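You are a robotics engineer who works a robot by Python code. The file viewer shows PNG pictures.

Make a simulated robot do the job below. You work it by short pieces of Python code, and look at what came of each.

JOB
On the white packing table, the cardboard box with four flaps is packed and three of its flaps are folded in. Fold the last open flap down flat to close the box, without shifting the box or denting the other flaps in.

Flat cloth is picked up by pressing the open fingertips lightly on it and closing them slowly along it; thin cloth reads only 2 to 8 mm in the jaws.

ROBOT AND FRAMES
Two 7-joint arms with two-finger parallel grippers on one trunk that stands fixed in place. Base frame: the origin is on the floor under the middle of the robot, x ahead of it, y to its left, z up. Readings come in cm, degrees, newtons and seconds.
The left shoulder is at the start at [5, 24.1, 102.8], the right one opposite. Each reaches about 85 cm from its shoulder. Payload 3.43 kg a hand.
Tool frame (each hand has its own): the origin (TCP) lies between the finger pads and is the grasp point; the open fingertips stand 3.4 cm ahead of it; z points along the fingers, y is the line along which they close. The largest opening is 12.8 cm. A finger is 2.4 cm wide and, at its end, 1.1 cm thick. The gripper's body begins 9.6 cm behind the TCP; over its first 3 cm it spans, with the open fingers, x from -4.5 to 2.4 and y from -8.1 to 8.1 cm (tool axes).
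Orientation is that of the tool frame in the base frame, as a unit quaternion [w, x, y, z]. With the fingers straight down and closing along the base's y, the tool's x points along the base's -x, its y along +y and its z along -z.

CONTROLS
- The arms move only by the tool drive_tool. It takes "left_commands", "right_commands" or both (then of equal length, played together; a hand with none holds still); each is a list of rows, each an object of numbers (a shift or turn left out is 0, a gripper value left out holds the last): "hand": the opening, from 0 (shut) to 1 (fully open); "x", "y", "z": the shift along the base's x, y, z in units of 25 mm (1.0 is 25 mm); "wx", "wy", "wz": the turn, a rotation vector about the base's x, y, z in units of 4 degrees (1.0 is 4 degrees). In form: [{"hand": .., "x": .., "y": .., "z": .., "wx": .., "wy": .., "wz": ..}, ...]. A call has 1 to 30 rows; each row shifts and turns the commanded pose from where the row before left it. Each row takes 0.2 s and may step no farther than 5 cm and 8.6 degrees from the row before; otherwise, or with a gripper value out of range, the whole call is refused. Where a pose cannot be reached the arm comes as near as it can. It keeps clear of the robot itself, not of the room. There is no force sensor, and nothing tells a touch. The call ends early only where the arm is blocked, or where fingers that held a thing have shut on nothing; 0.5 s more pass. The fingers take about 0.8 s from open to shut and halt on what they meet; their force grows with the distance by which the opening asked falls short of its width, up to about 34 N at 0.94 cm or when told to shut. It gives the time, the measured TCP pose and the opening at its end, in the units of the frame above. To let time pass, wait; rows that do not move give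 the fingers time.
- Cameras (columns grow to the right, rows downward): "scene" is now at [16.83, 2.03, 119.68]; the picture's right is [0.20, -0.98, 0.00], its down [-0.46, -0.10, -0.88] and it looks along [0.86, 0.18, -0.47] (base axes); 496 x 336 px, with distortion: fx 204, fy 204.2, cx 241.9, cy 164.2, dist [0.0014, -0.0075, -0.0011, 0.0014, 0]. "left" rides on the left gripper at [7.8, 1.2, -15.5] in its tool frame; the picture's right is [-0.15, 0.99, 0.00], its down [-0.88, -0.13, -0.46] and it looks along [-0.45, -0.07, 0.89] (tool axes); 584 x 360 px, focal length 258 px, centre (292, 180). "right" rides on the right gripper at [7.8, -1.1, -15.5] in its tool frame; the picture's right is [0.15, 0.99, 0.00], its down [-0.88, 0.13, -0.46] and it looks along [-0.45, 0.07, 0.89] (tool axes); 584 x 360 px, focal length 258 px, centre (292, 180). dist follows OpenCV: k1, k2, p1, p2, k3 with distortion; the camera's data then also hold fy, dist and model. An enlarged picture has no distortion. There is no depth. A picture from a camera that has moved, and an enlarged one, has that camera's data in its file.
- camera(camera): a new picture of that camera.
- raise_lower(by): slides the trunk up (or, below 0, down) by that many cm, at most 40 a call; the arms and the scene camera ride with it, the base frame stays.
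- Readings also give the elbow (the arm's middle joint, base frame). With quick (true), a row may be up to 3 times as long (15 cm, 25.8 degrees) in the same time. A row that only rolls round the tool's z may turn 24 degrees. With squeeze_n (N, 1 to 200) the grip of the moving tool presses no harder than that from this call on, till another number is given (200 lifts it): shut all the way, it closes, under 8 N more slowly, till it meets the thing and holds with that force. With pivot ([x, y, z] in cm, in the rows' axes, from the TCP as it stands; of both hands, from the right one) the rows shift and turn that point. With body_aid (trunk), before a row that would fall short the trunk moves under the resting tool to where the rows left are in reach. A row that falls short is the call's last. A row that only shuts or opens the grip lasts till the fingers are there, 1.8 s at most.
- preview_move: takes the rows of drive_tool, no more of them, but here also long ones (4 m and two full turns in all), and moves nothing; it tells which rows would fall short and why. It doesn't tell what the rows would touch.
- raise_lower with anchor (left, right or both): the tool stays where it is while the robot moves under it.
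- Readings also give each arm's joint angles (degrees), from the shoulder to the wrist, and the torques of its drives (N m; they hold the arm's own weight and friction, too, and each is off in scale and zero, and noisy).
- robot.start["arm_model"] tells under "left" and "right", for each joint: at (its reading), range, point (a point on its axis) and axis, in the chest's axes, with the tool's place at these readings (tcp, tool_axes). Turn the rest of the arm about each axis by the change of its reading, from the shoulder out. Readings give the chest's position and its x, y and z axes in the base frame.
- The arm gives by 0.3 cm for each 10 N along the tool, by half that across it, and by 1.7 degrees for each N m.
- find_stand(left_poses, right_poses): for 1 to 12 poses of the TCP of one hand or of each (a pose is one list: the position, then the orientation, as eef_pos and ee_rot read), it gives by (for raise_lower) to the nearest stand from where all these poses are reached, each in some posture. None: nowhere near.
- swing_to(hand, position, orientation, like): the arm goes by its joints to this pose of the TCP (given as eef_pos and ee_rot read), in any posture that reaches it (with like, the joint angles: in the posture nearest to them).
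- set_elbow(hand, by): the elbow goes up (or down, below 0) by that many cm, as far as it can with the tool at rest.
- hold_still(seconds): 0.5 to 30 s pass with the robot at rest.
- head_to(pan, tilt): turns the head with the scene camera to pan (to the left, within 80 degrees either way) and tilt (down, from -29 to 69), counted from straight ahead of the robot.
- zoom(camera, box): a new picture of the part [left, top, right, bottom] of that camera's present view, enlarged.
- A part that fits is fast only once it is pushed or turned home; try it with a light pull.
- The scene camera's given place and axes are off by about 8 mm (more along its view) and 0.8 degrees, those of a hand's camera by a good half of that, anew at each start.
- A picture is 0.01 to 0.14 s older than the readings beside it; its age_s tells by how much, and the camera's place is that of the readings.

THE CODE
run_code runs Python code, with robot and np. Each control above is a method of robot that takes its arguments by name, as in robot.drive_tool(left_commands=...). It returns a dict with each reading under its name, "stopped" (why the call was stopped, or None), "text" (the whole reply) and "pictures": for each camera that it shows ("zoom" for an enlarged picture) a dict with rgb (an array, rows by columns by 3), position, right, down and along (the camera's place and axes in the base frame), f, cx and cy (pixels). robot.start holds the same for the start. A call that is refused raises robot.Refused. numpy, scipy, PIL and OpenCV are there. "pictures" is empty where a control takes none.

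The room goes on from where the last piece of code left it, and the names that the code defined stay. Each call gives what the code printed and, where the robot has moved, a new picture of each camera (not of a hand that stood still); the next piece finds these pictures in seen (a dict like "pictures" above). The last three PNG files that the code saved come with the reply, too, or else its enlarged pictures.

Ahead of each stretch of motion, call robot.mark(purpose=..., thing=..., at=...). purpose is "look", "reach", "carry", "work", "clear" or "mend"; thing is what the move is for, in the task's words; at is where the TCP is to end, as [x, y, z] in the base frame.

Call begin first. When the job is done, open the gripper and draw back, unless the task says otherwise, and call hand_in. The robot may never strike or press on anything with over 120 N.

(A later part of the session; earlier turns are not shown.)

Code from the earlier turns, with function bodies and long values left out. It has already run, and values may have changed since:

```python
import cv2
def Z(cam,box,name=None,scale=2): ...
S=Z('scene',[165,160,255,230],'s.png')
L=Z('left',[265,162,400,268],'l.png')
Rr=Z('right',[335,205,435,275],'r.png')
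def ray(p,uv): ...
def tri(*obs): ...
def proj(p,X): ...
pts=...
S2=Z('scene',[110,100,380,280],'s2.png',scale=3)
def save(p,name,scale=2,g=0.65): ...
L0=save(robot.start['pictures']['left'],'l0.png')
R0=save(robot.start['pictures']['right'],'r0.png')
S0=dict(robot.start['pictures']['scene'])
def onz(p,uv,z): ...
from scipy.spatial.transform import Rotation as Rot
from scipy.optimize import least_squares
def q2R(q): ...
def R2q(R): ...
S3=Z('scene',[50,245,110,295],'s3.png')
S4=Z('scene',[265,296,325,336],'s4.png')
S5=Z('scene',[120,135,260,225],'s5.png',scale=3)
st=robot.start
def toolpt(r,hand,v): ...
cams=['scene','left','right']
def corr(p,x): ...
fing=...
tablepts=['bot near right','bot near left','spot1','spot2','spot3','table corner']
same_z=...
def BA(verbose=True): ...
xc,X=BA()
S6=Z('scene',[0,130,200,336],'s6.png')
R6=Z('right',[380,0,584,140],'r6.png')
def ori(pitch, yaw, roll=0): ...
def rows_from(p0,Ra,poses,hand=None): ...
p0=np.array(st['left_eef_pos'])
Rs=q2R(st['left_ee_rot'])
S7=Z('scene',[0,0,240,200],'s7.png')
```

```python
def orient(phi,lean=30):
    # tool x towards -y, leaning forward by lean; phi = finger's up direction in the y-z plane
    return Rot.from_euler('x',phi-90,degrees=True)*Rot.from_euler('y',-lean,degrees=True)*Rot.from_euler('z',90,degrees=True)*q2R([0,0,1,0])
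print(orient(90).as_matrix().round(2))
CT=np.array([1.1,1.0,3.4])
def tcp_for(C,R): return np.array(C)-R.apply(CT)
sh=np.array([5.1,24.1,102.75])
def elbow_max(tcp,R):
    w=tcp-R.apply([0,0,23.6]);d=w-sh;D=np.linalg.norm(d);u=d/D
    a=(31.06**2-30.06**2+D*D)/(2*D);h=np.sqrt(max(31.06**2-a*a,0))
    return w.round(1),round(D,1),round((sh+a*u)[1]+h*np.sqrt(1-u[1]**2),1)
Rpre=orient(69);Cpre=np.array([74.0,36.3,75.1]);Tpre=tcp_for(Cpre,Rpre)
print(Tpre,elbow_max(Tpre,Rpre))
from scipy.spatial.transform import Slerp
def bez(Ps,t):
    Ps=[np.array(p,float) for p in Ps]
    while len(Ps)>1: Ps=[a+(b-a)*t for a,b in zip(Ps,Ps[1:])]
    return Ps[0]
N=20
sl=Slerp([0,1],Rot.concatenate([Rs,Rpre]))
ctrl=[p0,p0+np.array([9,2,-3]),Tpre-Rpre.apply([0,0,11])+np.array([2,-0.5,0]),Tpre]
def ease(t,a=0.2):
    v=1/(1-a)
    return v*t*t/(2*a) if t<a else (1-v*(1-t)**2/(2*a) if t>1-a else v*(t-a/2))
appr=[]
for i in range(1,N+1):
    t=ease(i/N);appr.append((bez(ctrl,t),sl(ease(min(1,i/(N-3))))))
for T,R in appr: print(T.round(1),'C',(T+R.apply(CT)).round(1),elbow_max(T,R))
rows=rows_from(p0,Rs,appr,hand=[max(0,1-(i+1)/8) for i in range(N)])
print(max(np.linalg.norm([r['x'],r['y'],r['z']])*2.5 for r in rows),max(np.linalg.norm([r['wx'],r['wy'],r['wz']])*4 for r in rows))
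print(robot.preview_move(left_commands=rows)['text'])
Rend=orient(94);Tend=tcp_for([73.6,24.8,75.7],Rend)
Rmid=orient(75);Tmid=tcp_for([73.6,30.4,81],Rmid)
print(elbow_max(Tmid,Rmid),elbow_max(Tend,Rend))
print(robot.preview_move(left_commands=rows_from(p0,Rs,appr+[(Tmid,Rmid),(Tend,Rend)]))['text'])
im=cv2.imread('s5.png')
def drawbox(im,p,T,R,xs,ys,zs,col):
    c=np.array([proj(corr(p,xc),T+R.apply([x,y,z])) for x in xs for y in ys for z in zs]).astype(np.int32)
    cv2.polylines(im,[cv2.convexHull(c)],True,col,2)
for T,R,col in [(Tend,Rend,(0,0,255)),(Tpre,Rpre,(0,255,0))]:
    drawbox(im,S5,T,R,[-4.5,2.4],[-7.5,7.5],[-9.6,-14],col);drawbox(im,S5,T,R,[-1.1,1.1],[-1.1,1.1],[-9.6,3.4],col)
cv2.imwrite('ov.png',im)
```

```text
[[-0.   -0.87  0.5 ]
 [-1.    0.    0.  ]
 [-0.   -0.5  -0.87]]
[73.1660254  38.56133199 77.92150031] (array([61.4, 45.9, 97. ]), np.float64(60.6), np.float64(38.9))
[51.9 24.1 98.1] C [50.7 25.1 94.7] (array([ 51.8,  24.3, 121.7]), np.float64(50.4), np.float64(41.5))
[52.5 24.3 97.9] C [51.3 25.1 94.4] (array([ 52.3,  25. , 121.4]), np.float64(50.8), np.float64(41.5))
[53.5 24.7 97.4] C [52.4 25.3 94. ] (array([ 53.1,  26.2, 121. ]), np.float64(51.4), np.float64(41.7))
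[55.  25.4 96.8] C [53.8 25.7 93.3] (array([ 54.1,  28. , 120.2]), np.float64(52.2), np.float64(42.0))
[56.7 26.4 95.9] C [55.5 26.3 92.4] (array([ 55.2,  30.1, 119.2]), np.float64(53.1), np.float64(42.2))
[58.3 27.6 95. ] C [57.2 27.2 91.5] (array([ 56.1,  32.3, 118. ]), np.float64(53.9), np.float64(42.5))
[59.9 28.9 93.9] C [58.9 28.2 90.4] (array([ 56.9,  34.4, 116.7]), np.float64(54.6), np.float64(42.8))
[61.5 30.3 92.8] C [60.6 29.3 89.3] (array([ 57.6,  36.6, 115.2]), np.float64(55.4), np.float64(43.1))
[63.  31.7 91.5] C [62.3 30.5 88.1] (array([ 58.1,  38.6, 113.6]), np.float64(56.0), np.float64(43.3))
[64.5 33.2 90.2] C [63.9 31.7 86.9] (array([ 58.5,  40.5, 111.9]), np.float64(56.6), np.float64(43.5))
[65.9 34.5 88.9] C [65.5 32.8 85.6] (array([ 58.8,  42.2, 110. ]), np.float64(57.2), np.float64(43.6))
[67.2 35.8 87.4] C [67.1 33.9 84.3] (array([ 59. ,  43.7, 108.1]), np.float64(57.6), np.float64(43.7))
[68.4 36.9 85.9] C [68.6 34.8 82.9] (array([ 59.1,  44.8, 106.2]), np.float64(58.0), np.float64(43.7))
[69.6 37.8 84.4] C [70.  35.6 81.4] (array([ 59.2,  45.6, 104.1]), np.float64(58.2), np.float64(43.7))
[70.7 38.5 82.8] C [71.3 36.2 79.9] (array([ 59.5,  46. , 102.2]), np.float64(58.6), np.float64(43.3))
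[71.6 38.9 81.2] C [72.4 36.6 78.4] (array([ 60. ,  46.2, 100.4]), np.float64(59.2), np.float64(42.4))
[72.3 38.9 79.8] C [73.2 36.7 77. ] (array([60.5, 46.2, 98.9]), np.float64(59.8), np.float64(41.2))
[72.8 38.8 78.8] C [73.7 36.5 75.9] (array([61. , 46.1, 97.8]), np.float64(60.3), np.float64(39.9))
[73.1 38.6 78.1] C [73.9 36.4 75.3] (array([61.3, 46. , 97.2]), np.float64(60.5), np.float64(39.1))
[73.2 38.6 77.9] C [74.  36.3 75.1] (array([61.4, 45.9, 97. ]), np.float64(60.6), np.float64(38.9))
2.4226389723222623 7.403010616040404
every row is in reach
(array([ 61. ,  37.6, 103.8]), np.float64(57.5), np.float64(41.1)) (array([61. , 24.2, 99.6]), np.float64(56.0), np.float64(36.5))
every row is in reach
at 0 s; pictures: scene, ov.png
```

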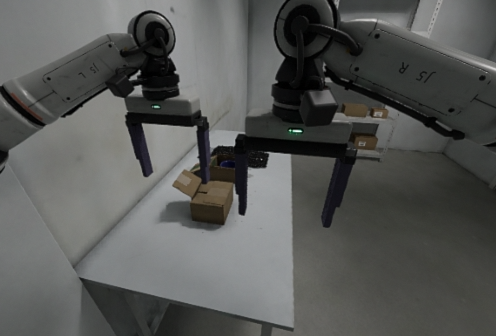

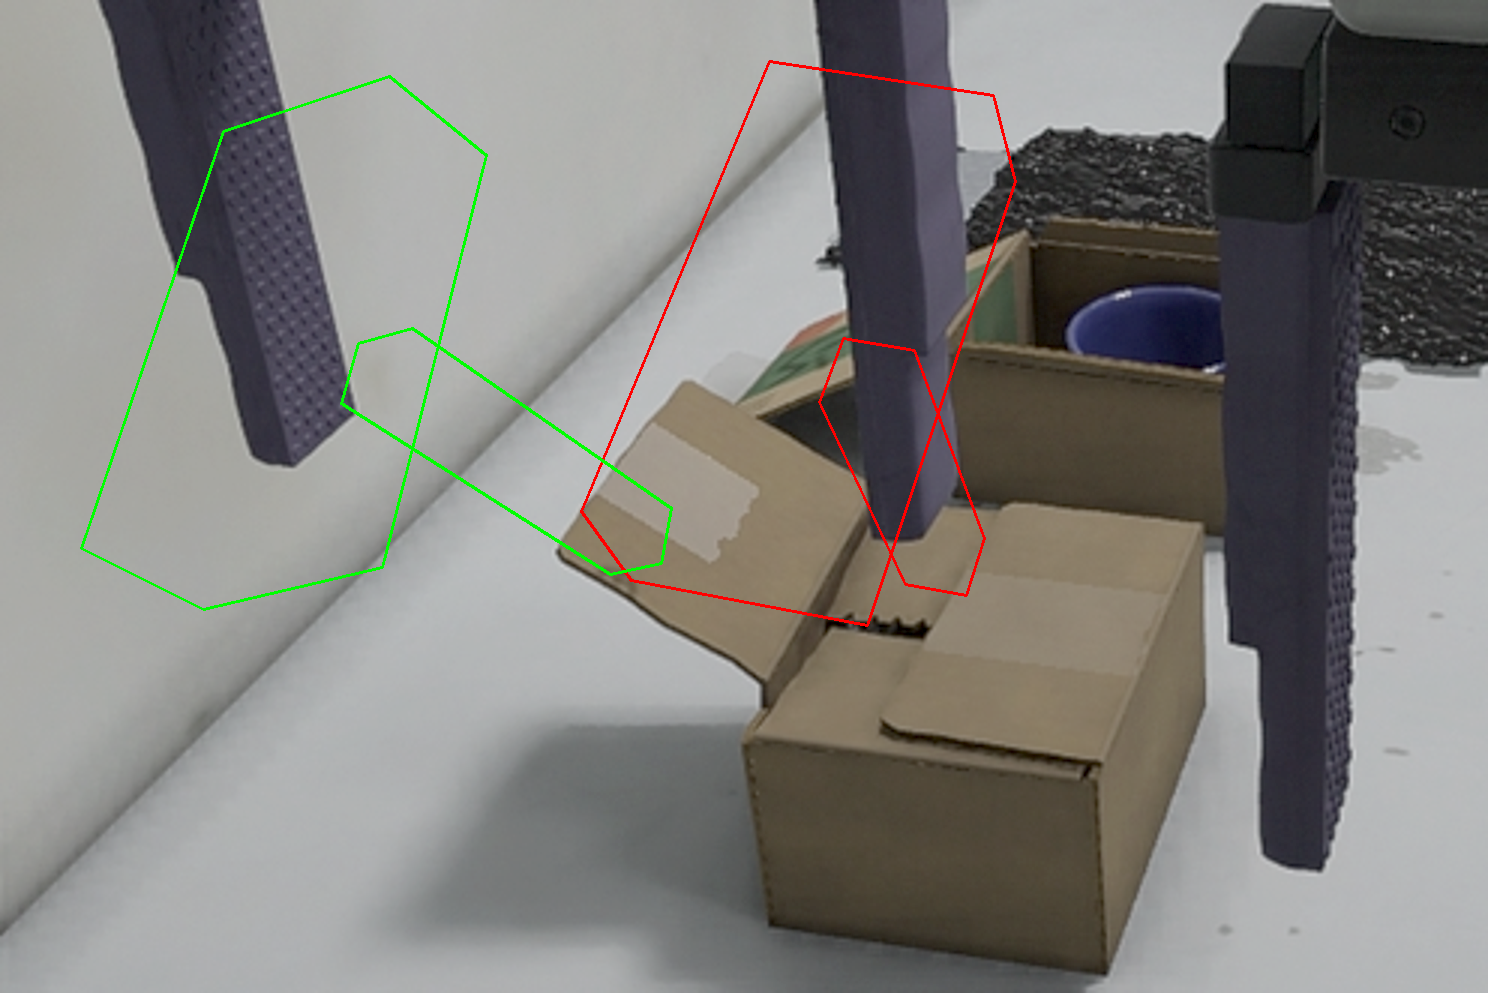

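```python
from scipy.interpolate import PchipInterpolator, CubicSpline
def orient3(phi,lean,roll):
    return Rot.from_euler('x',phi-90,degrees=True)*Rot.from_euler('y',-lean,degrees=True)*Rot.from_euler('z',roll,degrees=True)*q2R([0,0,1,0])
R1=orient3(79,25,90);C1=np.array([71.0,37.8,84.0]);T1=tcp_for(C1,R1)
N=16
ctrl=[p0,p0+np.array([9,2,-3]),T1+np.array([-3,-3,5]),T1]
sl=Slerp([0,1],Rot.concatenate([Rs,R1]))
appr=[(bez(ctrl,ease(i/N)),sl(ease(i/N))) for i in range(1,N+1)]
for T,R in appr: print(T.round(1),'C',(T+R.apply(CT)).round(1),elbow_max(T,R))
rows=rows_from(p0,Rs,appr,hand=[max(0,1-(i+1)/8) for i in range(N)])
def chk(rows): print('max step',max(np.linalg.norm([r['x'],r['y'],r['z']])*2.5 for r in rows),max(np.linalg.norm([r['wx'],r['wy'],r['wz']])*4 for r in rows))
chk(rows)
print(robot.preview_move(left_commands=rows)['text'])
```

```text
[52.  24.1 98. ] C [50.9 25.1 94.6] (array([ 51.9,  24.3, 121.6]), np.float64(50.5), np.float64(41.4))
[53.  24.4 97.7] C [51.8 25.2 94.3] (array([ 52.7,  25. , 121.3]), np.float64(51.1), np.float64(41.3))
[54.5 25.  97.2] C [53.4 25.6 93.7] (array([ 53.9,  26.2, 120.7]), np.float64(52.1), np.float64(41.2))
[56.5 26.  96.5] C [55.3 26.3 93. ] (array([ 55.3,  28. , 119.9]), np.float64(53.2), np.float64(41.1))
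[58.3 27.2 95.7] C [57.2 27.2 92.2] (array([ 56.5,  29.9, 119.1]), np.float64(54.3), np.float64(41.0))
[60.1 28.5 95. ] C [59.  28.3 91.5] (array([ 57.5,  31.8, 118.2]), np.float64(55.2), np.float64(41.0))
[61.8 29.9 94.2] C [60.8 29.4 90.7] (array([ 58.4,  33.8, 117.3]), np.float64(56.1), np.float64(41.0))
[63.3 31.4 93.4] C [62.5 30.7 89.9] (array([ 59.1,  35.7, 116.3]), np.float64(56.9), np.float64(41.0))
[64.8 33.  92.6] C [64.1 32.  89.1] (array([ 59.7,  37.6, 115.2]), np.float64(57.6), np.float64(40.9))
[66.1 34.4 91.7] C [65.6 33.3 88.3] (array([ 60.1,  39.2, 114.1]), np.float64(58.1), np.float64(40.9))
[67.3 35.9 90.8] C [67.  34.5 87.4] (array([ 60.4,  40.7, 112.8]), np.float64(58.6), np.float64(40.9))
[68.4 37.2 89.8] C [68.3 35.7 86.4] (array([ 60.5,  41.9, 111.6]), np.float64(58.9), np.float64(41.0))
[69.3 38.3 88.8] C [69.5 36.7 85.5] (array([ 60.6,  42.9, 110.2]), np.float64(59.0), np.float64(41.1))
[70.  39.1 87.9] C [70.4 37.4 84.7] (array([ 60.6,  43.4, 109.1]), np.float64(59.1), np.float64(41.4))
[70.4 39.4 87.4] C [70.8 37.7 84.2] (array([ 60.5,  43.6, 108.5]), np.float64(59.0), np.float64(41.5))
[70.5 39.5 87.2] C [71.  37.8 84. ] (array([ 60.5,  43.6, 108.2]), np.float64(59.0), np.float64(41.6))
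max step 2.328961135960145 7.459344489076948
every row is in reach
at 0 s; pictures: scene
```

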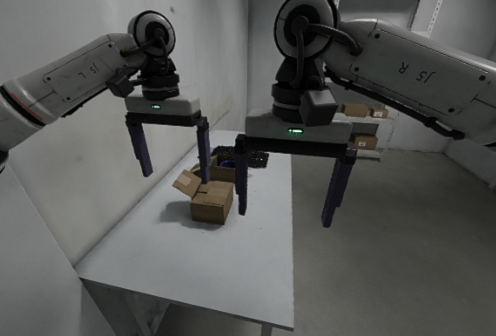

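```python
robot.mark(purpose='reach',thing='last open flap',at=[float(v) for v in T1])
r1=robot.drive_tool(left_commands=rows)
print(r1['text'])
L1=save(robot.camera(camera='left')['pictures']['left'],'l1.png');L1['cam']='left'
Sa=Z('scene',[120,135,260,225],'sa.png',scale=3);Sa['cam']='scene'
```

```text
time: 3.6
left_eef_pos: [70.21, 39.57, 87.2]
left_ee_rot: [-0.086, 0.701, -0.674, 0.218]
left_opening: 0.0
left_joint angles: [92.1, 37.5, -79.5, 37.5, -87.8, 73.5, -88.9]
left_joint torques: [11.83, -0.37, 3.84, 1.32, 0.23, -0.25, -0.02]
left_elbow: [30.83, 41.28, 104.16]
right_eef_pos: [44.14, 0.26, 98.19]
right_ee_rot: [0.0, 0.0, 1.0, 0.0]
right_opening: 12.83
right_joint angles: [104.9, 7.4, -74.5, 78.3, -78.4, 109.7, -105.1]
right_joint torques: [19.77, 0.14, 3.13, -0.84, 0.19, -0.12, 0.03]
right_elbow: [34.79, -26.02, 111.36]
left joints allow a turn about the tool's z of: [80.0, -260.0]
trunk travel left (down, up): [-20.0, 20.2]
chest position: [0.11, -0.04, 102.73]
chest axes: [[1.0, 0.0, -0.0001], [0.0, 1.0, 0.0001], [0.0001, -0.0001, 1.0]]
head pan, tilt: [11.7, 28.1]
at 4 s; pictures: scene, left, l1.png, sa.png
```

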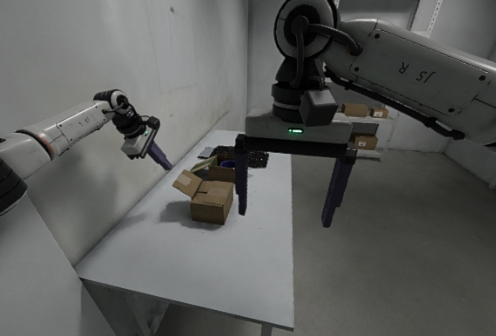

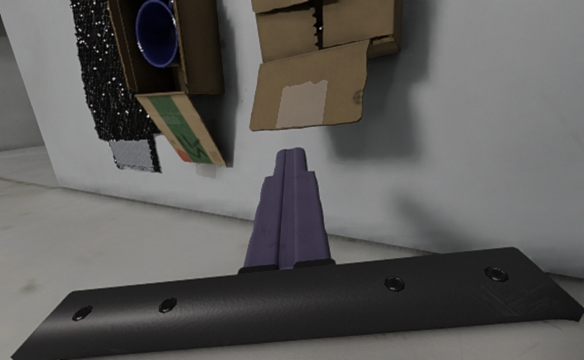

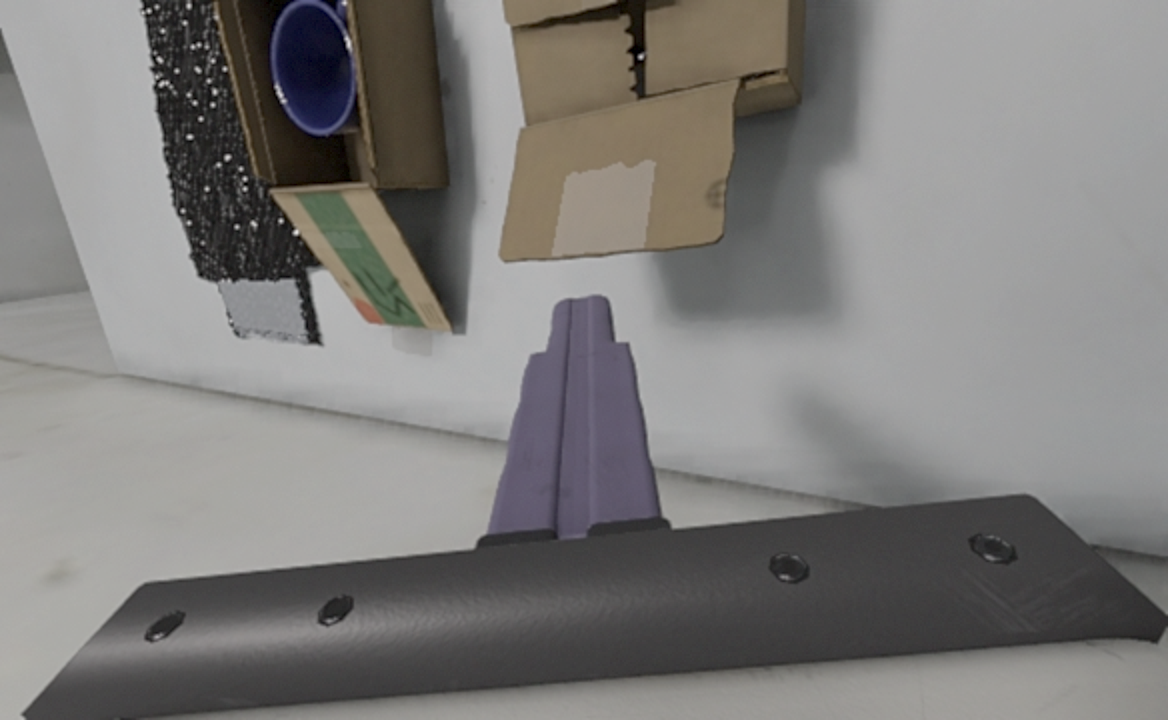

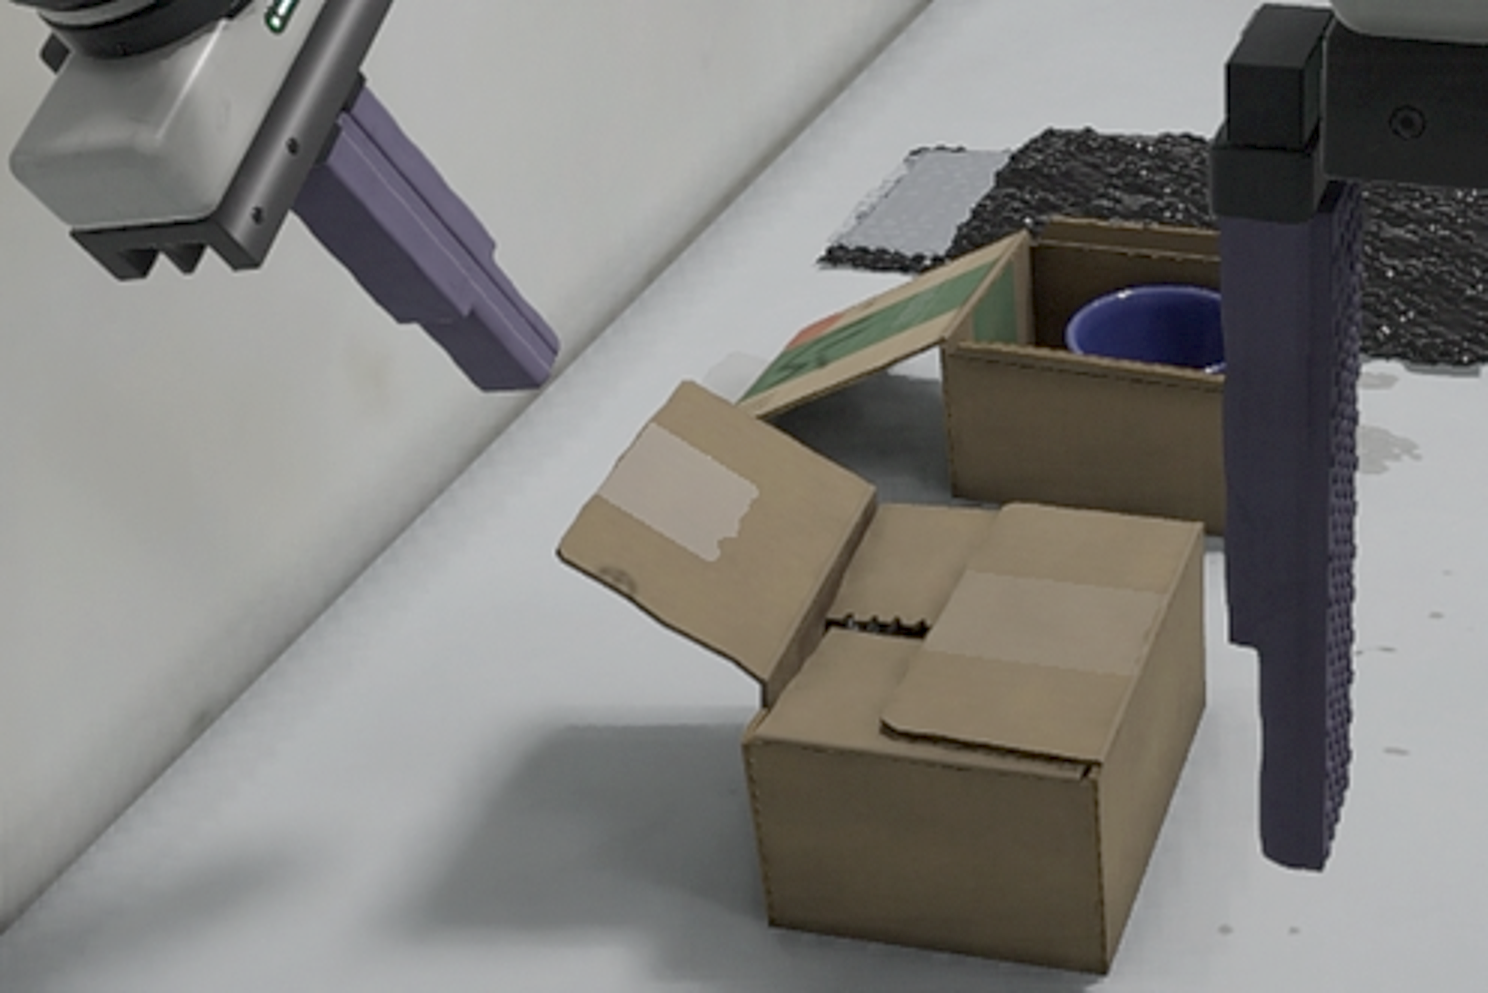

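```python
L2=Z('left',[200,0,440,148],'l2.png');L2['cam']='left'
for n in X: print(n,proj(corr(L2,xc),X[n]).round(0))
Sb=Z('scene',[165,160,255,230],'sb.png');Sb['cam']='scene'
```

```text
bot near right [1003. -368.]
bot near left [974. 251.]
top near right [ 965. -668.]
top near left [950. 185.]
top far right [ 207. -345.]
closed flap near hinge [ 932. -669.]
closed flap near tip [868. -73.]
closed flap far tip [267.  59.]
tape near tip [668. -38.]
tape far tip [443.  19.]
hinge near [826. 195.]
hinge far [296. 306.]
open tip near [765. 590.]
open tape near [590. 602.]
open tape far [367. 621.]
open tape in near [617. 390.]
open tape in far [405. 426.]
spot1 [ 869. -520.]
spot2 [ 852. -654.]
table corner [ 5807. -6462.]
spot3 [1229.  -81.]
at 4 s; pictures: l2.png, sb.png
```

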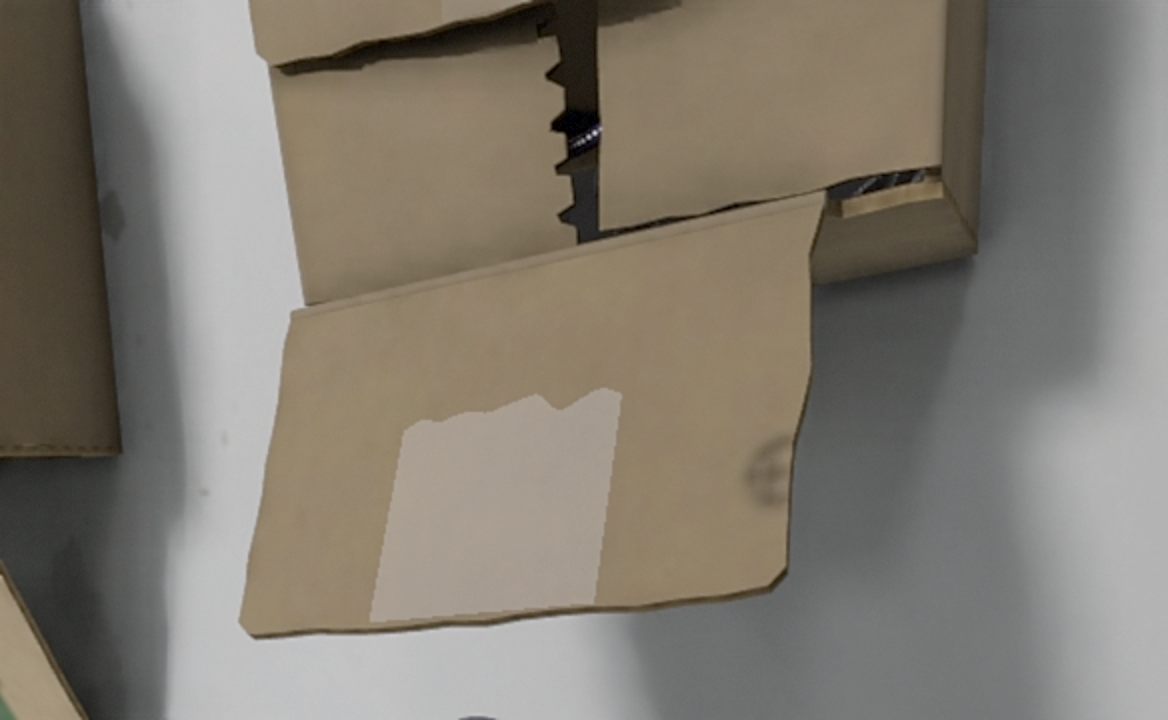

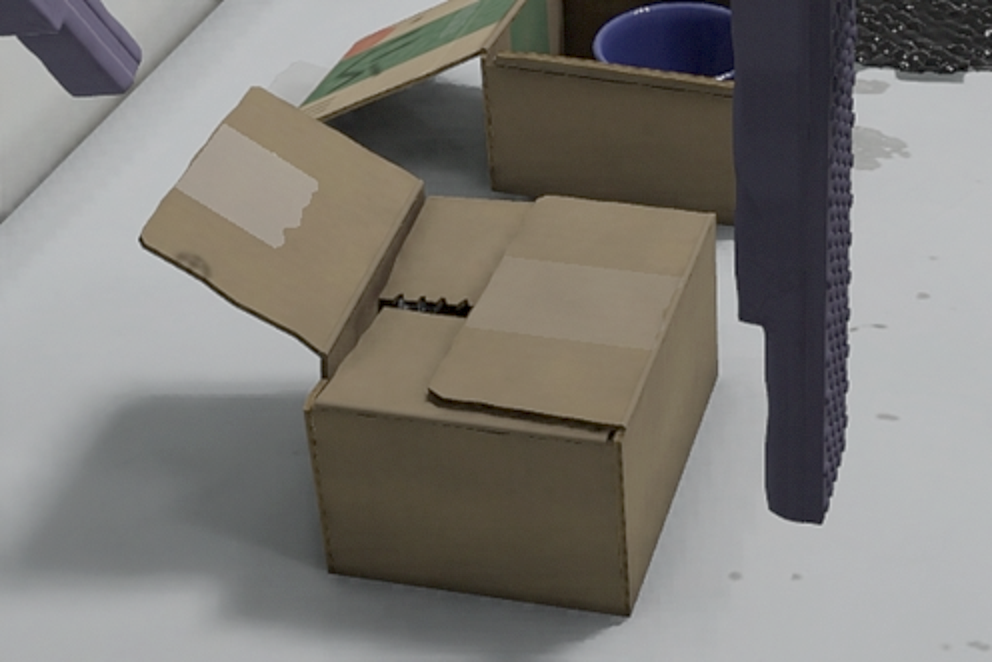

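```python
for n,uv in {'bot near left':(977,252),'top near left':(944,195),'closed flap far tip':(268,62),'tape far tip':(442,22),'hinge near':(825,197),'open tip near':(768,587),'open tape near':(594,603),'open tape far':(370,622),'open tape in near':(622,395),'open tape in far':(403,432)}.items(): pts[n].append((L2,uv))
pts['hinge far']=[(Sb,(421,180)),(L,(682,615)),(L2,(291,316))]
pts['open tip far']=[(Sb,(251,87)),(L2,(254,634))]
pts['end flap far left']=[(Sb,(427,197)),(L,(668,601)),(L2,(306,304))]
pts['end flap near tip left']=[(Sb,(383,308)),(L,(622,396)),(L2,(599,229))]
xc,X=BA()
```

```text
cost 15.229203098464353 196
[[-0.07 -0.08  0.09 -1.16  0.39 -0.13]
 [-0.15 -0.43  0.84  0.06 -0.07 -0.62]
 [-0.12 -0.03  0.39 -0.03  0.2   0.05]] [ 1.09531484 66.25113174] 0.2193797414037776
bot near right [66.54 18.21 66.25] [0.15 0.1  0.23]
bot near left [66.34 29.96 66.27] [0.09 0.06 0.22]
top near right [66.59 18.22 74.56] [0.17 0.09 0.24]
top near left [66.25 29.98 74.32] [0.08 0.05 0.2 ]
top far right [80.76 18.32 74.72] [0.33 0.12 0.33]
closed flap near hinge [67.02 18.21 74.86] [0.17 0.09 0.24]
closed flap near tip [67.68 25.74 74.74] [0.19 0.1  0.26]
closed flap far tip [80.   25.62 75.  ] [0.18 0.09 0.25]
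tape near tip [71.17 25.63 75.01] [0.19 0.1  0.25]
tape far tip [75.81 25.66 75.  ] [0.14 0.08 0.23]
hinge near [68.19 29.9  75.27] [0.09 0.06 0.21]
hinge far [79.84 30.66 75.2 ] [0.19 0.07 0.26]
open tip near [68.13 36.44 79.58] [0.09 0.06 0.22]
open tape near [71.18 36.64 79.7 ] [0.12 0.06 0.23]
open tape far [75.81 36.94 79.68] [0.18 0.07 0.26]
open tape in near [71.44 33.05 77.26] [0.12 0.05 0.24]
open tape in far [76.13 33.39 77.19] [0.17 0.06 0.27]
spot1 [69.37 14.83 66.25] [0.16 0.11 0.23]
spot2 [69.79 12.55 66.25] [0.17 0.11 0.23]
table corner [40.4  -5.12 66.23] [0.11 0.14 0.23]
spot3 [61.82 24.31 66.26] [0.14 0.11 0.23]
open tip far [78.6  37.17 79.64] [0.28 0.08 0.37]
end flap far left [79.84 30.36 74.53] [0.22 0.07 0.3 ]
end flap near tip left [73.01 29.6  73.87] [0.14 0.07 0.26]
at 4 s; pictures: none, as the robot has not moved
```

```python
yaw=3.7
ex=np.array([np.cos(np.radians(yaw)),np.sin(np.radians(yaw)),0]);ey=np.array([-ex[1],ex[0],0]);ez=np.array([0,0,1.])
H=np.array([73.8,30.32,75.18]);FL=7.9
def u(t): t=np.radians(t);return np.cos(t)*ey+np.sin(t)*ez
def foldpose(th):
    phi=float(np.interp(th,[34,65,180],[70,70,94]))
    lean=float(np.interp(th,[34,60,100,180],[29.5,28.5,28,28]))
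    R=orient3(phi,lean,90+yaw)
    if th<=70:
        s=np.interp(th,[34,70],[3.0,2.1])
        C=H+FL*u(th)-0.12*u(th+90)-s*u(phi)
    else:
        C=H+5.8*u(th)-0.12*u(th+90)
    return tcp_for(C,R),R
def cur(r): return np.array(r['left_eef_pos']),q2R(r['left_ee_rot'])
Tc,Rc=cur(r1);Cc=Tc+Rc.apply(CT)
way=np.array([list(Cc)+[79,25,90],[72.2,38.2,80.2,75,27,91.5],[73.1,37.5,77.2,72,29,93],[73.5,36.3,76.2,70,29.5,93.7]])
sp=CubicSpline([0,4.1,7.3,9.1],way,bc_type='natural')
dip=[]
for i in range(1,9):
    w=sp(9.1*ease(i/8));R=orient3(*w[3:]);dip.append((tcp_for(w[:3],R),R))
lift=[foldpose(t) for t in [34,39,45,51,57,63,68]]
arc=[foldpose(t) for t in np.linspace(74,178,14)]
for T,R in dip+lift+arc: print(T.round(1),'C',(T+R.apply(CT)).round(2),elbow_max(T,R))
rw=rows_from(Tc,Rc,dip+lift+arc);chk(rw)
print(robot.preview_move(left_commands=rw)['text'])
```

```text
[70.4 39.7 86.8] C [70.9  37.89 83.58] (array([ 60.3,  43.9, 107.7]), np.float64(58.9), np.float64(41.9))
[70.8 39.9 85.6] C [71.37 38.05 82.46] (array([ 60.5,  44.6, 106.4]), np.float64(59.2), np.float64(41.6))
[71.2 40.1 84.3] C [71.87 38.18 81.15] (array([ 60.7,  45.3, 104.7]), np.float64(59.6), np.float64(41.3))
[71.6 40.2 82.8] C [72.34 38.19 79.74] (array([ 60.8,  45.8, 103. ]), np.float64(59.8), np.float64(41.0))
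[72.  40.1 81.3] C [72.76 37.99 78.32] (array([ 60.8,  46.1, 101.2]), np.float64(59.9), np.float64(40.9))
[72.3 39.6 80. ] C [73.12 37.45 77.13] (array([60.8, 46. , 99.6]), np.float64(60.0), np.float64(40.7))
[72.5 38.9 79.3] C [73.4  36.63 76.42] (array([61. , 45.7, 98.6]), np.float64(60.0), np.float64(40.4))
[72.6 38.6 79. ] C [73.5 36.3 76.2] (array([61. , 45.6, 98.3]), np.float64(60.1), np.float64(40.3))
[72.6 38.2 79.5] C [73.44 35.9  76.68] (array([61. , 45.2, 98.8]), np.float64(59.8), np.float64(40.7))
[72.6 37.8 80.2] C [73.46 35.54 77.36] (array([61.1, 44.8, 99.5]), np.float64(59.8), np.float64(40.7))
[72.7 37.3 80.9] C [73.49 35.05 78.12] (array([ 61.2,  44.4, 100.3]), np.float64(59.7), np.float64(40.6))
[72.7 36.8 81.6] C [73.53 34.5  78.82] (array([ 61.3,  43.8, 101.1]), np.float64(59.6), np.float64(40.5))
[72.8 36.2 82.3] C [73.57 33.89 79.46] (array([ 61.5,  43.2, 101.8]), np.float64(59.5), np.float64(40.4))
[72.8 35.5 82.9] C [73.61 33.23 80.03] (array([ 61.6,  42.6, 102.3]), np.float64(59.4), np.float64(40.3))
[72.8 34.9 83.3] C [73.65 32.67 80.43] (array([ 61.6,  41.8, 102.9]), np.float64(59.2), np.float64(40.3))
[72.9 34.2 83.6] C [73.69 32.03 80.72] (array([ 61.7,  40.7, 103.4]), np.float64(59.0), np.float64(40.2))
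[72.9 33.3 83.9] C [73.74 31.24 80.91] (array([ 61.8,  39.2, 103.8]), np.float64(58.7), np.float64(40.1))
[73.  32.4 84. ] C [73.79 30.44 80.98] (array([ 61.9,  37.8, 104.1]), np.float64(58.4), np.float64(39.8))
[73.1 31.5 84. ] C [73.84 29.63 80.94] (array([ 62. ,  36.3, 104.3]), np.float64(58.2), np.float64(39.4))
[73.1 30.7 83.9] C [73.9  28.84 80.79] (array([ 62. ,  34.8, 104.3]), np.float64(58.0), np.float64(39.1))
[73.2 29.8 83.7] C [73.95 28.08 80.53] (array([ 62.1,  33.3, 104.3]), np.float64(57.8), np.float64(38.7))
[73.2 29.  83.4] C [73.99 27.35 80.16] (array([ 62.1,  31.9, 104. ]), np.float64(57.6), np.float64(38.2))
[73.3 28.2 83. ] C [74.03 26.69 79.7 ] (array([ 62.2,  30.6, 103.7]), np.float64(57.5), np.float64(37.8))
[73.3 27.5 82.5] C [74.07 26.1  79.15] (array([ 62.2,  29.3, 103.2]), np.float64(57.4), np.float64(37.3))
[73.3 26.9 81.9] C [74.11 25.59 78.52] (array([ 62.2,  28.1, 102.7]), np.float64(57.3), np.float64(36.7))
[73.4 26.4 81.2] C [74.13 25.17 77.83] (array([ 62.3,  26.9, 102.1]), np.float64(57.3), np.float64(36.2))
[73.4 26.  80.5] C [74.15 24.85 77.09] (array([ 62.3,  25.9, 101.4]), np.float64(57.2), np.float64(35.7))
[73.4 25.7 79.8] C [74.17 24.64 76.31] (array([ 62.3,  25. , 100.6]), np.float64(57.3), np.float64(35.2))
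[73.4 25.5 79. ] C [74.17 24.54 75.5 ] (array([62.3, 24.2, 99.8]), np.float64(57.3), np.float64(34.8))
max step 1.5369172188198144 1.973985796388942
every row is in reach
at 4 s; pictures: scene
```

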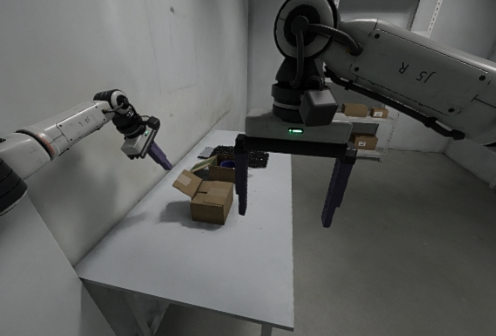

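```python
def fl(v): return [float(a) for a in v]
robot.mark(purpose='reach',thing='last open flap',at=fl(dip[-1][0]))
r2=robot.drive_tool(left_commands=rows_from(Tc,Rc,dip))
print(r2['stopped'],r2['left_eef_pos'],dip[-1][0].round(2),r2['left_elbow'])
if r2['stopped'] is None and np.linalg.norm(np.array(r2['left_eef_pos'])-dip[-1][0])<0.7:
    robot.mark(purpose='work',thing='last open flap',at=fl(lift[-1][0]))
    r3=robot.drive_tool(left_commands=rows_from(*dip[-1],lift))
    print(r3['text'],lift[-1][0].round(2))
Sc=Z('scene',[165,160,255,230],'sc.png');Sc['cam']='scene'
Rc_=Z('right',[335,205,435,275],'rc.png');Rc_['cam']='right'
```

```text
None [72.8, 38.44, 78.92] [72.63 38.56 79.01] [31.54, 39.39, 99.47]
time: 7.5
left_eef_pos: [72.97, 35.07, 83.32]
left_ee_rot: [-0.047, 0.727, -0.621, 0.29]
left_opening: 0.0
left_joint angles: [85.6, 33.9, -75.5, 34.5, -83.2, 65.0, -84.8]
left_joint torques: [11.84, -0.29, 3.88, 1.36, 0.52, -0.29, -0.06]
left_elbow: [31.9, 39.86, 101.26]
right_eef_pos: [44.12, 0.28, 98.2]
right_ee_rot: [0.0, 0.0, 1.0, 0.0]
right_opening: 12.83
right_joint angles: [104.9, 7.4, -74.5, 78.3, -78.4, 109.7, -105.1]
right_joint torques: [19.57, 1.05, 3.18, -0.14, 0.23, -0.09, 0.07]
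right_elbow: [34.79, -26.02, 111.36]
left joints allow a turn about the tool's z of: [80.0, -260.0]
trunk travel left (down, up): [-20.0, 20.2]
chest position: [0.1, -0.02, 102.73]
chest axes: [[1.0, 0.0, 0.0], [0.0, 1.0, -0.0001], [0.0, 0.0001, 1.0]]
head pan, tilt: [11.7, 28.1] [72.85 34.91 83.28]
at 7 s; pictures: scene, left, sc.png, rc.png
```

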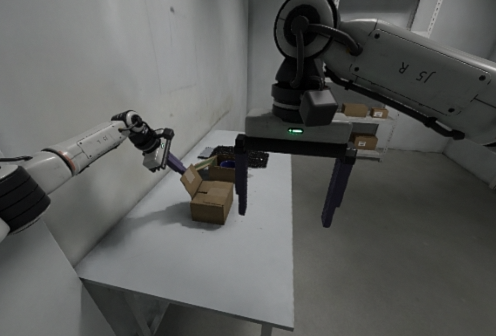

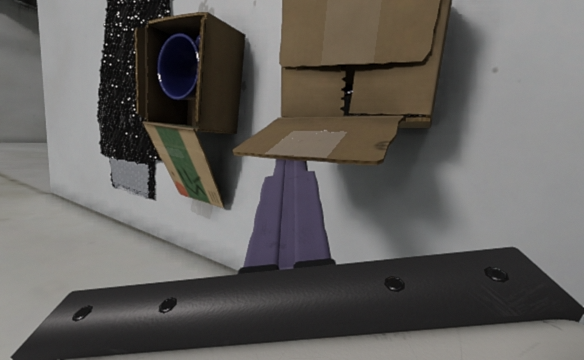

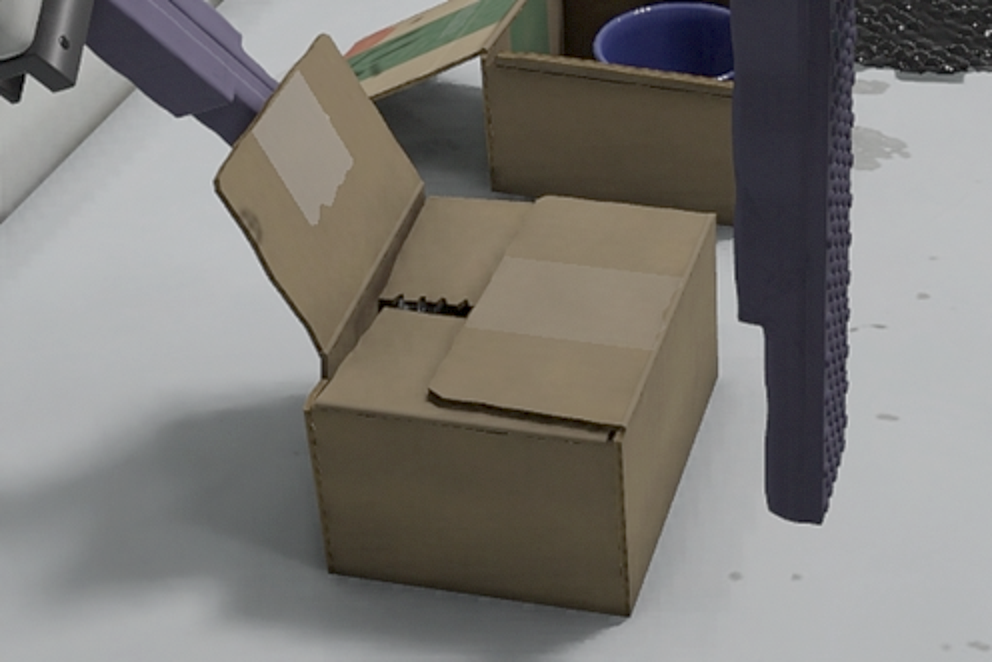

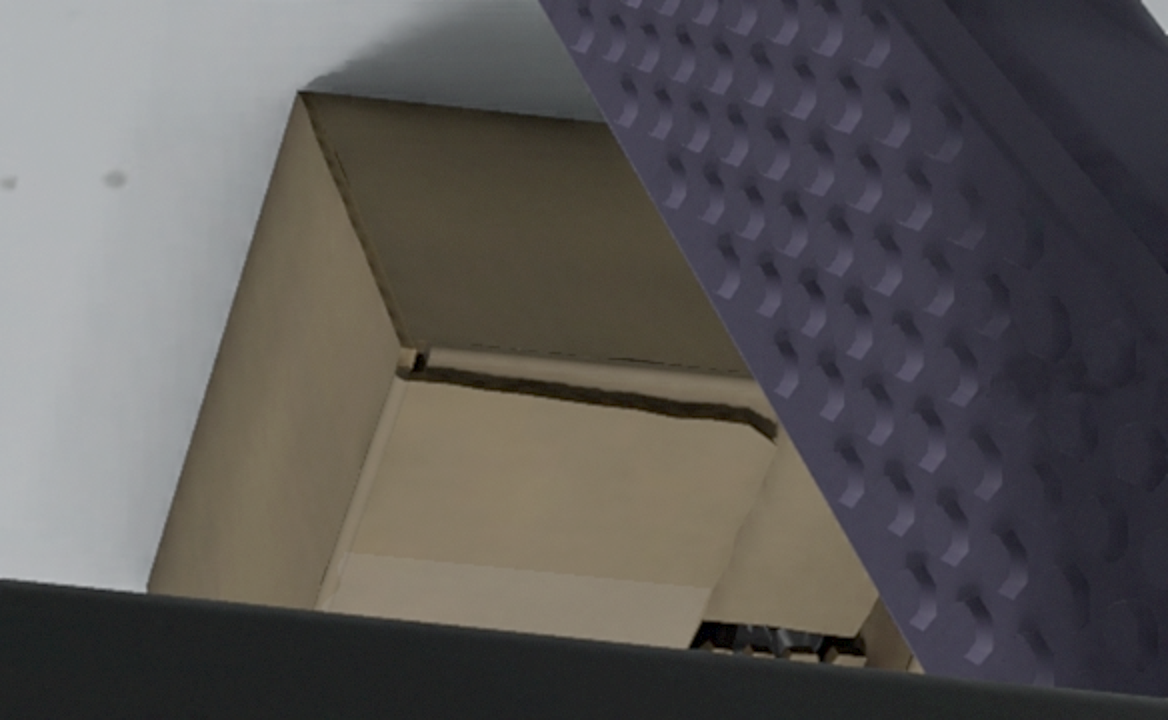

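```python
def flappt(name,th):
    return H+Rot.from_rotvec(ex*np.radians(th-34.5)).apply(X[name]-H)
def fitang(p,obs):
    pc=corr(p,xc);ths=np.arange(20,200,0.2)
    e=[np.mean([np.linalg.norm(proj(pc,flappt(n,t))-uv) for n,uv in obs.items()]) for t in ths]
    return ths[int(np.argmin(e))],min(e)
print(fitang(Sc,{'open tip near':(217,178),'open tape near':(252,130),'open tape far':(300,69)}))
arc1=arc[:-1]
robot.mark(purpose='work',thing='last open flap',at=fl(arc1[-1][0]))
r4=robot.drive_tool(left_commands=rows_from(*lift[-1],arc1))
print(r4['text'],arc1[-1][0].round(2))
Sd=Z('scene',[165,160,255,230],'sd.png');Sd['cam']='scene'
Rd=Z('right',[335,205,435,275],'rd.png');Rd['cam']='right'
Ld=Z('left',[190,60,430,250],'ld.png',scale=2);Ld['cam']='left'
```

```text
(np.float64(66.99999999999983), np.float64(1.9231108686921274))
time: 10.6
left_eef_pos: [73.64, 25.77, 79.72]
left_ee_rot: [-0.176, 0.706, -0.665, 0.167]
left_opening: 0.0
left_joint angles: [87.9, 24.0, -90.4, 47.0, -104.2, 62.9, -60.0]
left_joint torques: [12.14, -0.29, 4.53, 0.54, -0.2, -0.26, 0.09]
left_elbow: [34.11, 34.88, 101.9]
right_eef_pos: [44.13, 0.28, 98.19]
right_ee_rot: [0.0, 0.0, 1.0, 0.0]
right_opening: 12.83
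right_joint angles: [104.9, 7.4, -74.5, 78.3, -78.4, 109.7, -105.1]
right_joint torques: [19.64, 0.58, 2.99, -0.72, 0.25, -0.11, 0.07]
right_elbow: [34.79, -26.02, 111.36]
left joints allow a turn about the tool's z of: [110.0, -230.0]
trunk travel left (down, up): [-20.0, 20.2]
chest position: [0.1, -0.02, 102.73]
chest axes: [[1.0, 0.0, 0.0], [0.0, 1.0, -0.0001], [0.0, 0.0001, 1.0]]
head pan, tilt: [11.7, 28.1] [73.39 25.69 79.78]
at 11 s; pictures: scene, left, sd.png, rd.png, ld.png
```

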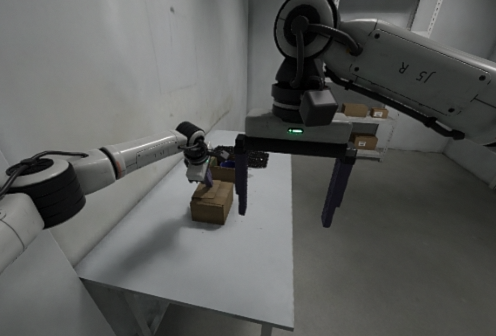

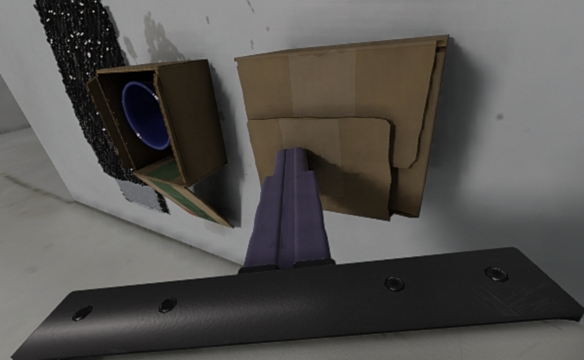

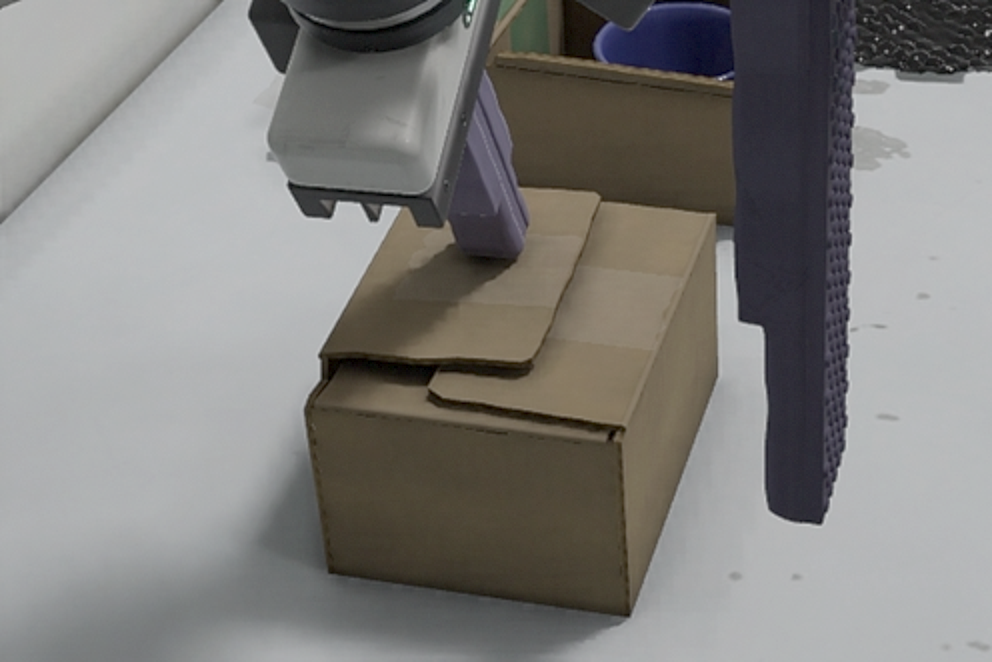

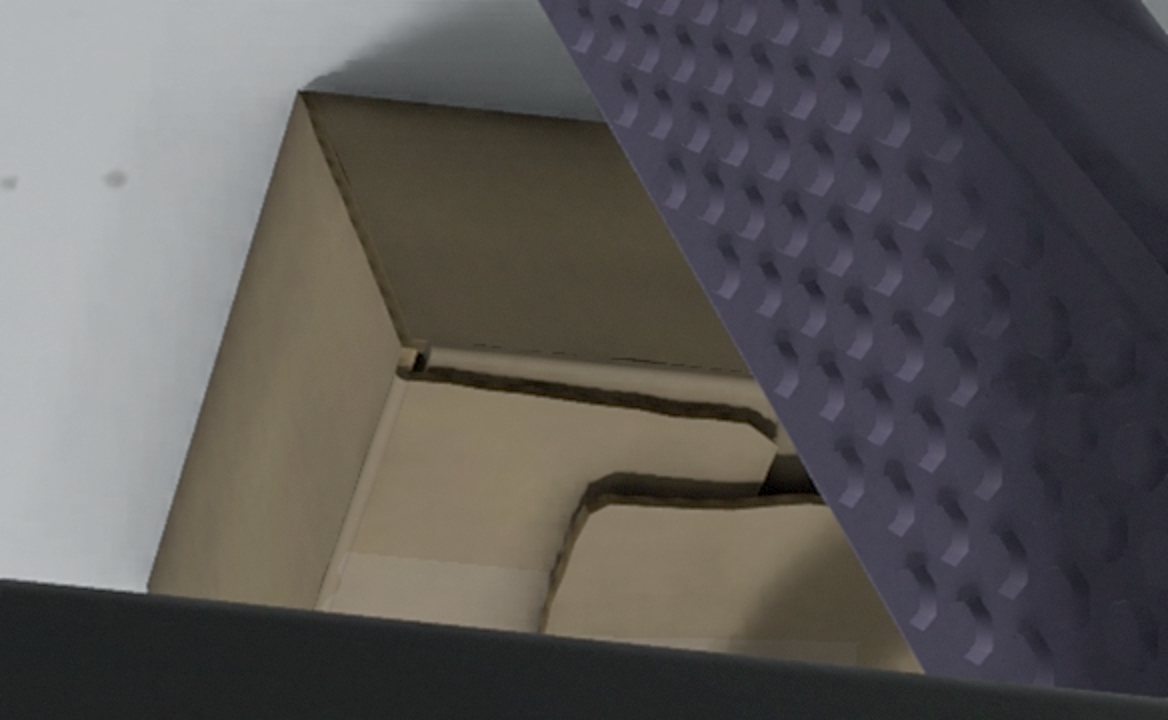

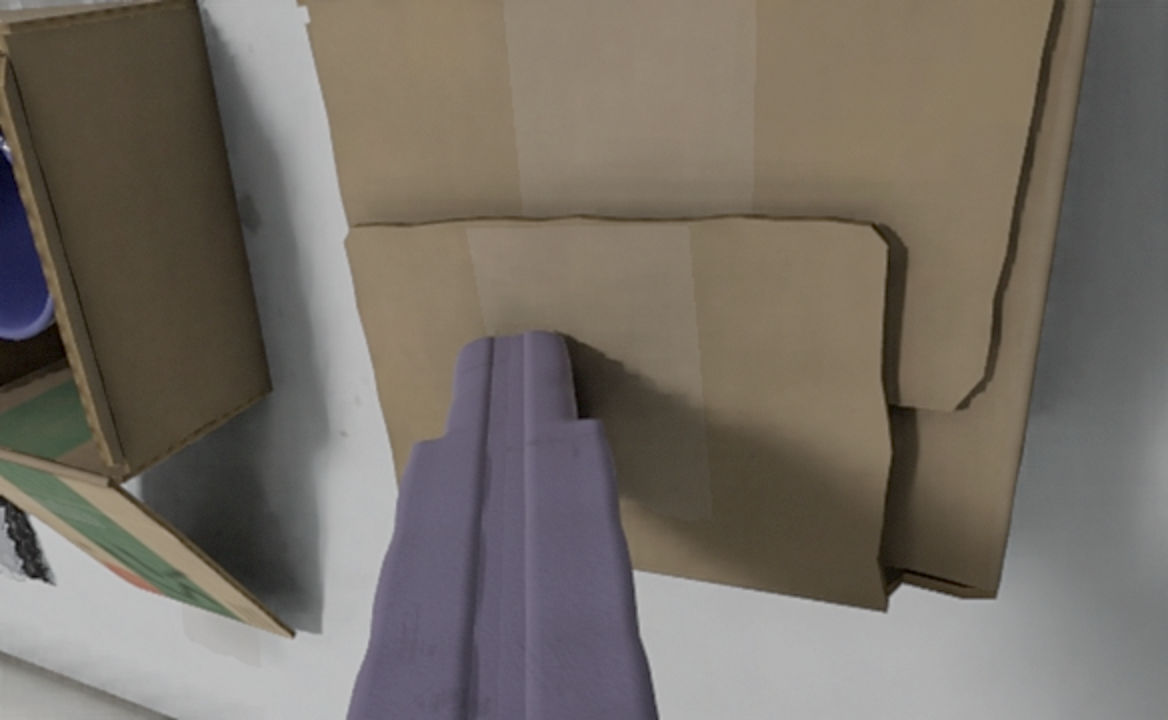

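```python
def T3(*obs): 
    x,e=tri(*[(corr(p,xc),uv) for p,uv in obs]);return x.round(2),e
print('tip near top',T3((Sd,(533,354)),(Ld,(872,225)),(Rd,(589,515))))
print('tape near top',T3((Sd,(556,307)),(Ld,(689,226))))
print('tape far top',T3((Sd,(583,237)),(Ld,(466,229))))
print('tip far top',T3((Sd,(600,196)),(Ld,(351,228))))
print('hinge near top',T3((Sd,(321,352)),(Ld,(886,610))))
print('closed flap near tip',T3((Sd,(429,390)),(Ld,(955,410)),(Rd,(776,442))))
print(fitang(Sd,{'open tip near':(533,359)}))
Tc,Rc=cur(r4);print('C',Tc+Rc.apply(CT))
Se=Z('scene',[186,178,240,214],'se.png');Se['cam']='scene'
```

```text
tip near top (array([69.19, 22.31, 75.67]), [0.09, 0.1, 0.09])
tape near top (array([72.41, 22.54, 75.47]), [0.12, 0.12])
tape far top (array([77.39, 23.  , 75.18]), [0.1, 0.1])
tip far top (array([80.54, 23.22, 75.04]), [0.08, 0.08])
hinge near top (array([68.28, 30.16, 75.36]), [0.12, 0.12])
closed flap near tip (array([67.61, 25.79, 74.8 ]), [0.09, 0.16, 0.07])
(np.float64(176.79999999999944), np.float64(0.6110668483398458))
C [74.42300855 24.7085993  76.25152394]
at 11 s; pictures: se.png
```

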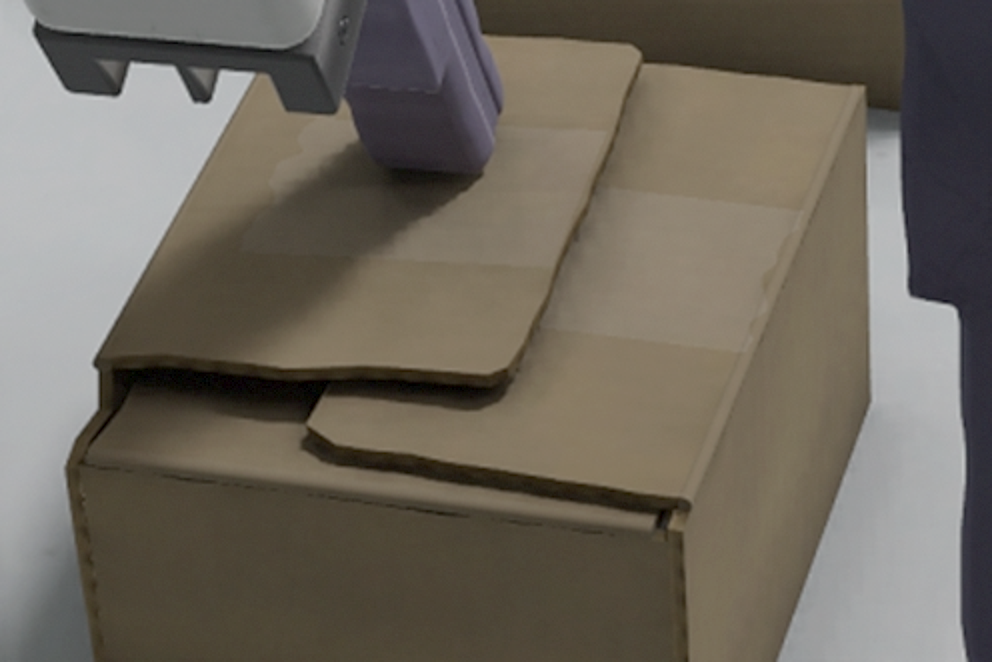

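```python
Le=Z('left',[225,25,465,173],'le.png',scale=2);Le['cam']='left'
Lf=Z('left',[260,110,357,170],'lf.png',scale=2);Lf['cam']='left'
Re=Z('right',[355,228,415,268],'re.png');Re['cam']='right'
for v in ([1.1,1.0,3.4],[-1.1,1.0,3.4],[1.1,0,3.4],[1.1,-1,3.4]):
    print(v,proj(corr(Se,xc),Tc+Rc.apply(v)).round(0),proj(corr(Lf,xc),Tc+Rc.apply(v)).round(0), proj(corr(Sb,xc),toolpt(r1,'left',v)).round(0))
for n in X: print(n,proj(corr(Le,xc),X[n]).round(0))
```

```text
[1.1, 1.0, 3.4] [474. 160.] [577. 457.] [120.  92.]
[-1.1, 1.0, 3.4] [366. 151.] [615. 775.] [67. 95.]
[1.1, 0, 3.4] [484. 116.] [417. 478.] [128.  69.]
[1.1, -1, 3.4] [494.  71.] [257. 499.] [137.  47.]
bot near right [1097.   42.]
bot near left [988. 703.]
top near right [1084.   66.]
top near left [955. 928.]
top far right [ 64. 149.]
closed flap near hinge [1039.   69.]
closed flap near tip [887. 679.]
closed flap far tip [161. 588.]
tape near tip [637. 649.]
tape far tip [364. 616.]
hinge near [813. 930.]
hinge far [198. 828.]
open tip near [ 724. 1431.]
open tape near [ 533. 1369.]
open tape far [ 293. 1283.]
open tape in near [ 568. 1106.]
open tape in far [ 325. 1044.]
spot1 [ 933. -189.]
spot2 [ 925. -372.]
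table corner [-13838.  12497.]
spot3 [1350.  437.]
open tip far [ 171. 1238.]
end flap far left [215. 799.]
end flap near tip left [546. 813.]
at 11 s; pictures: le.png, lf.png, re.png
```

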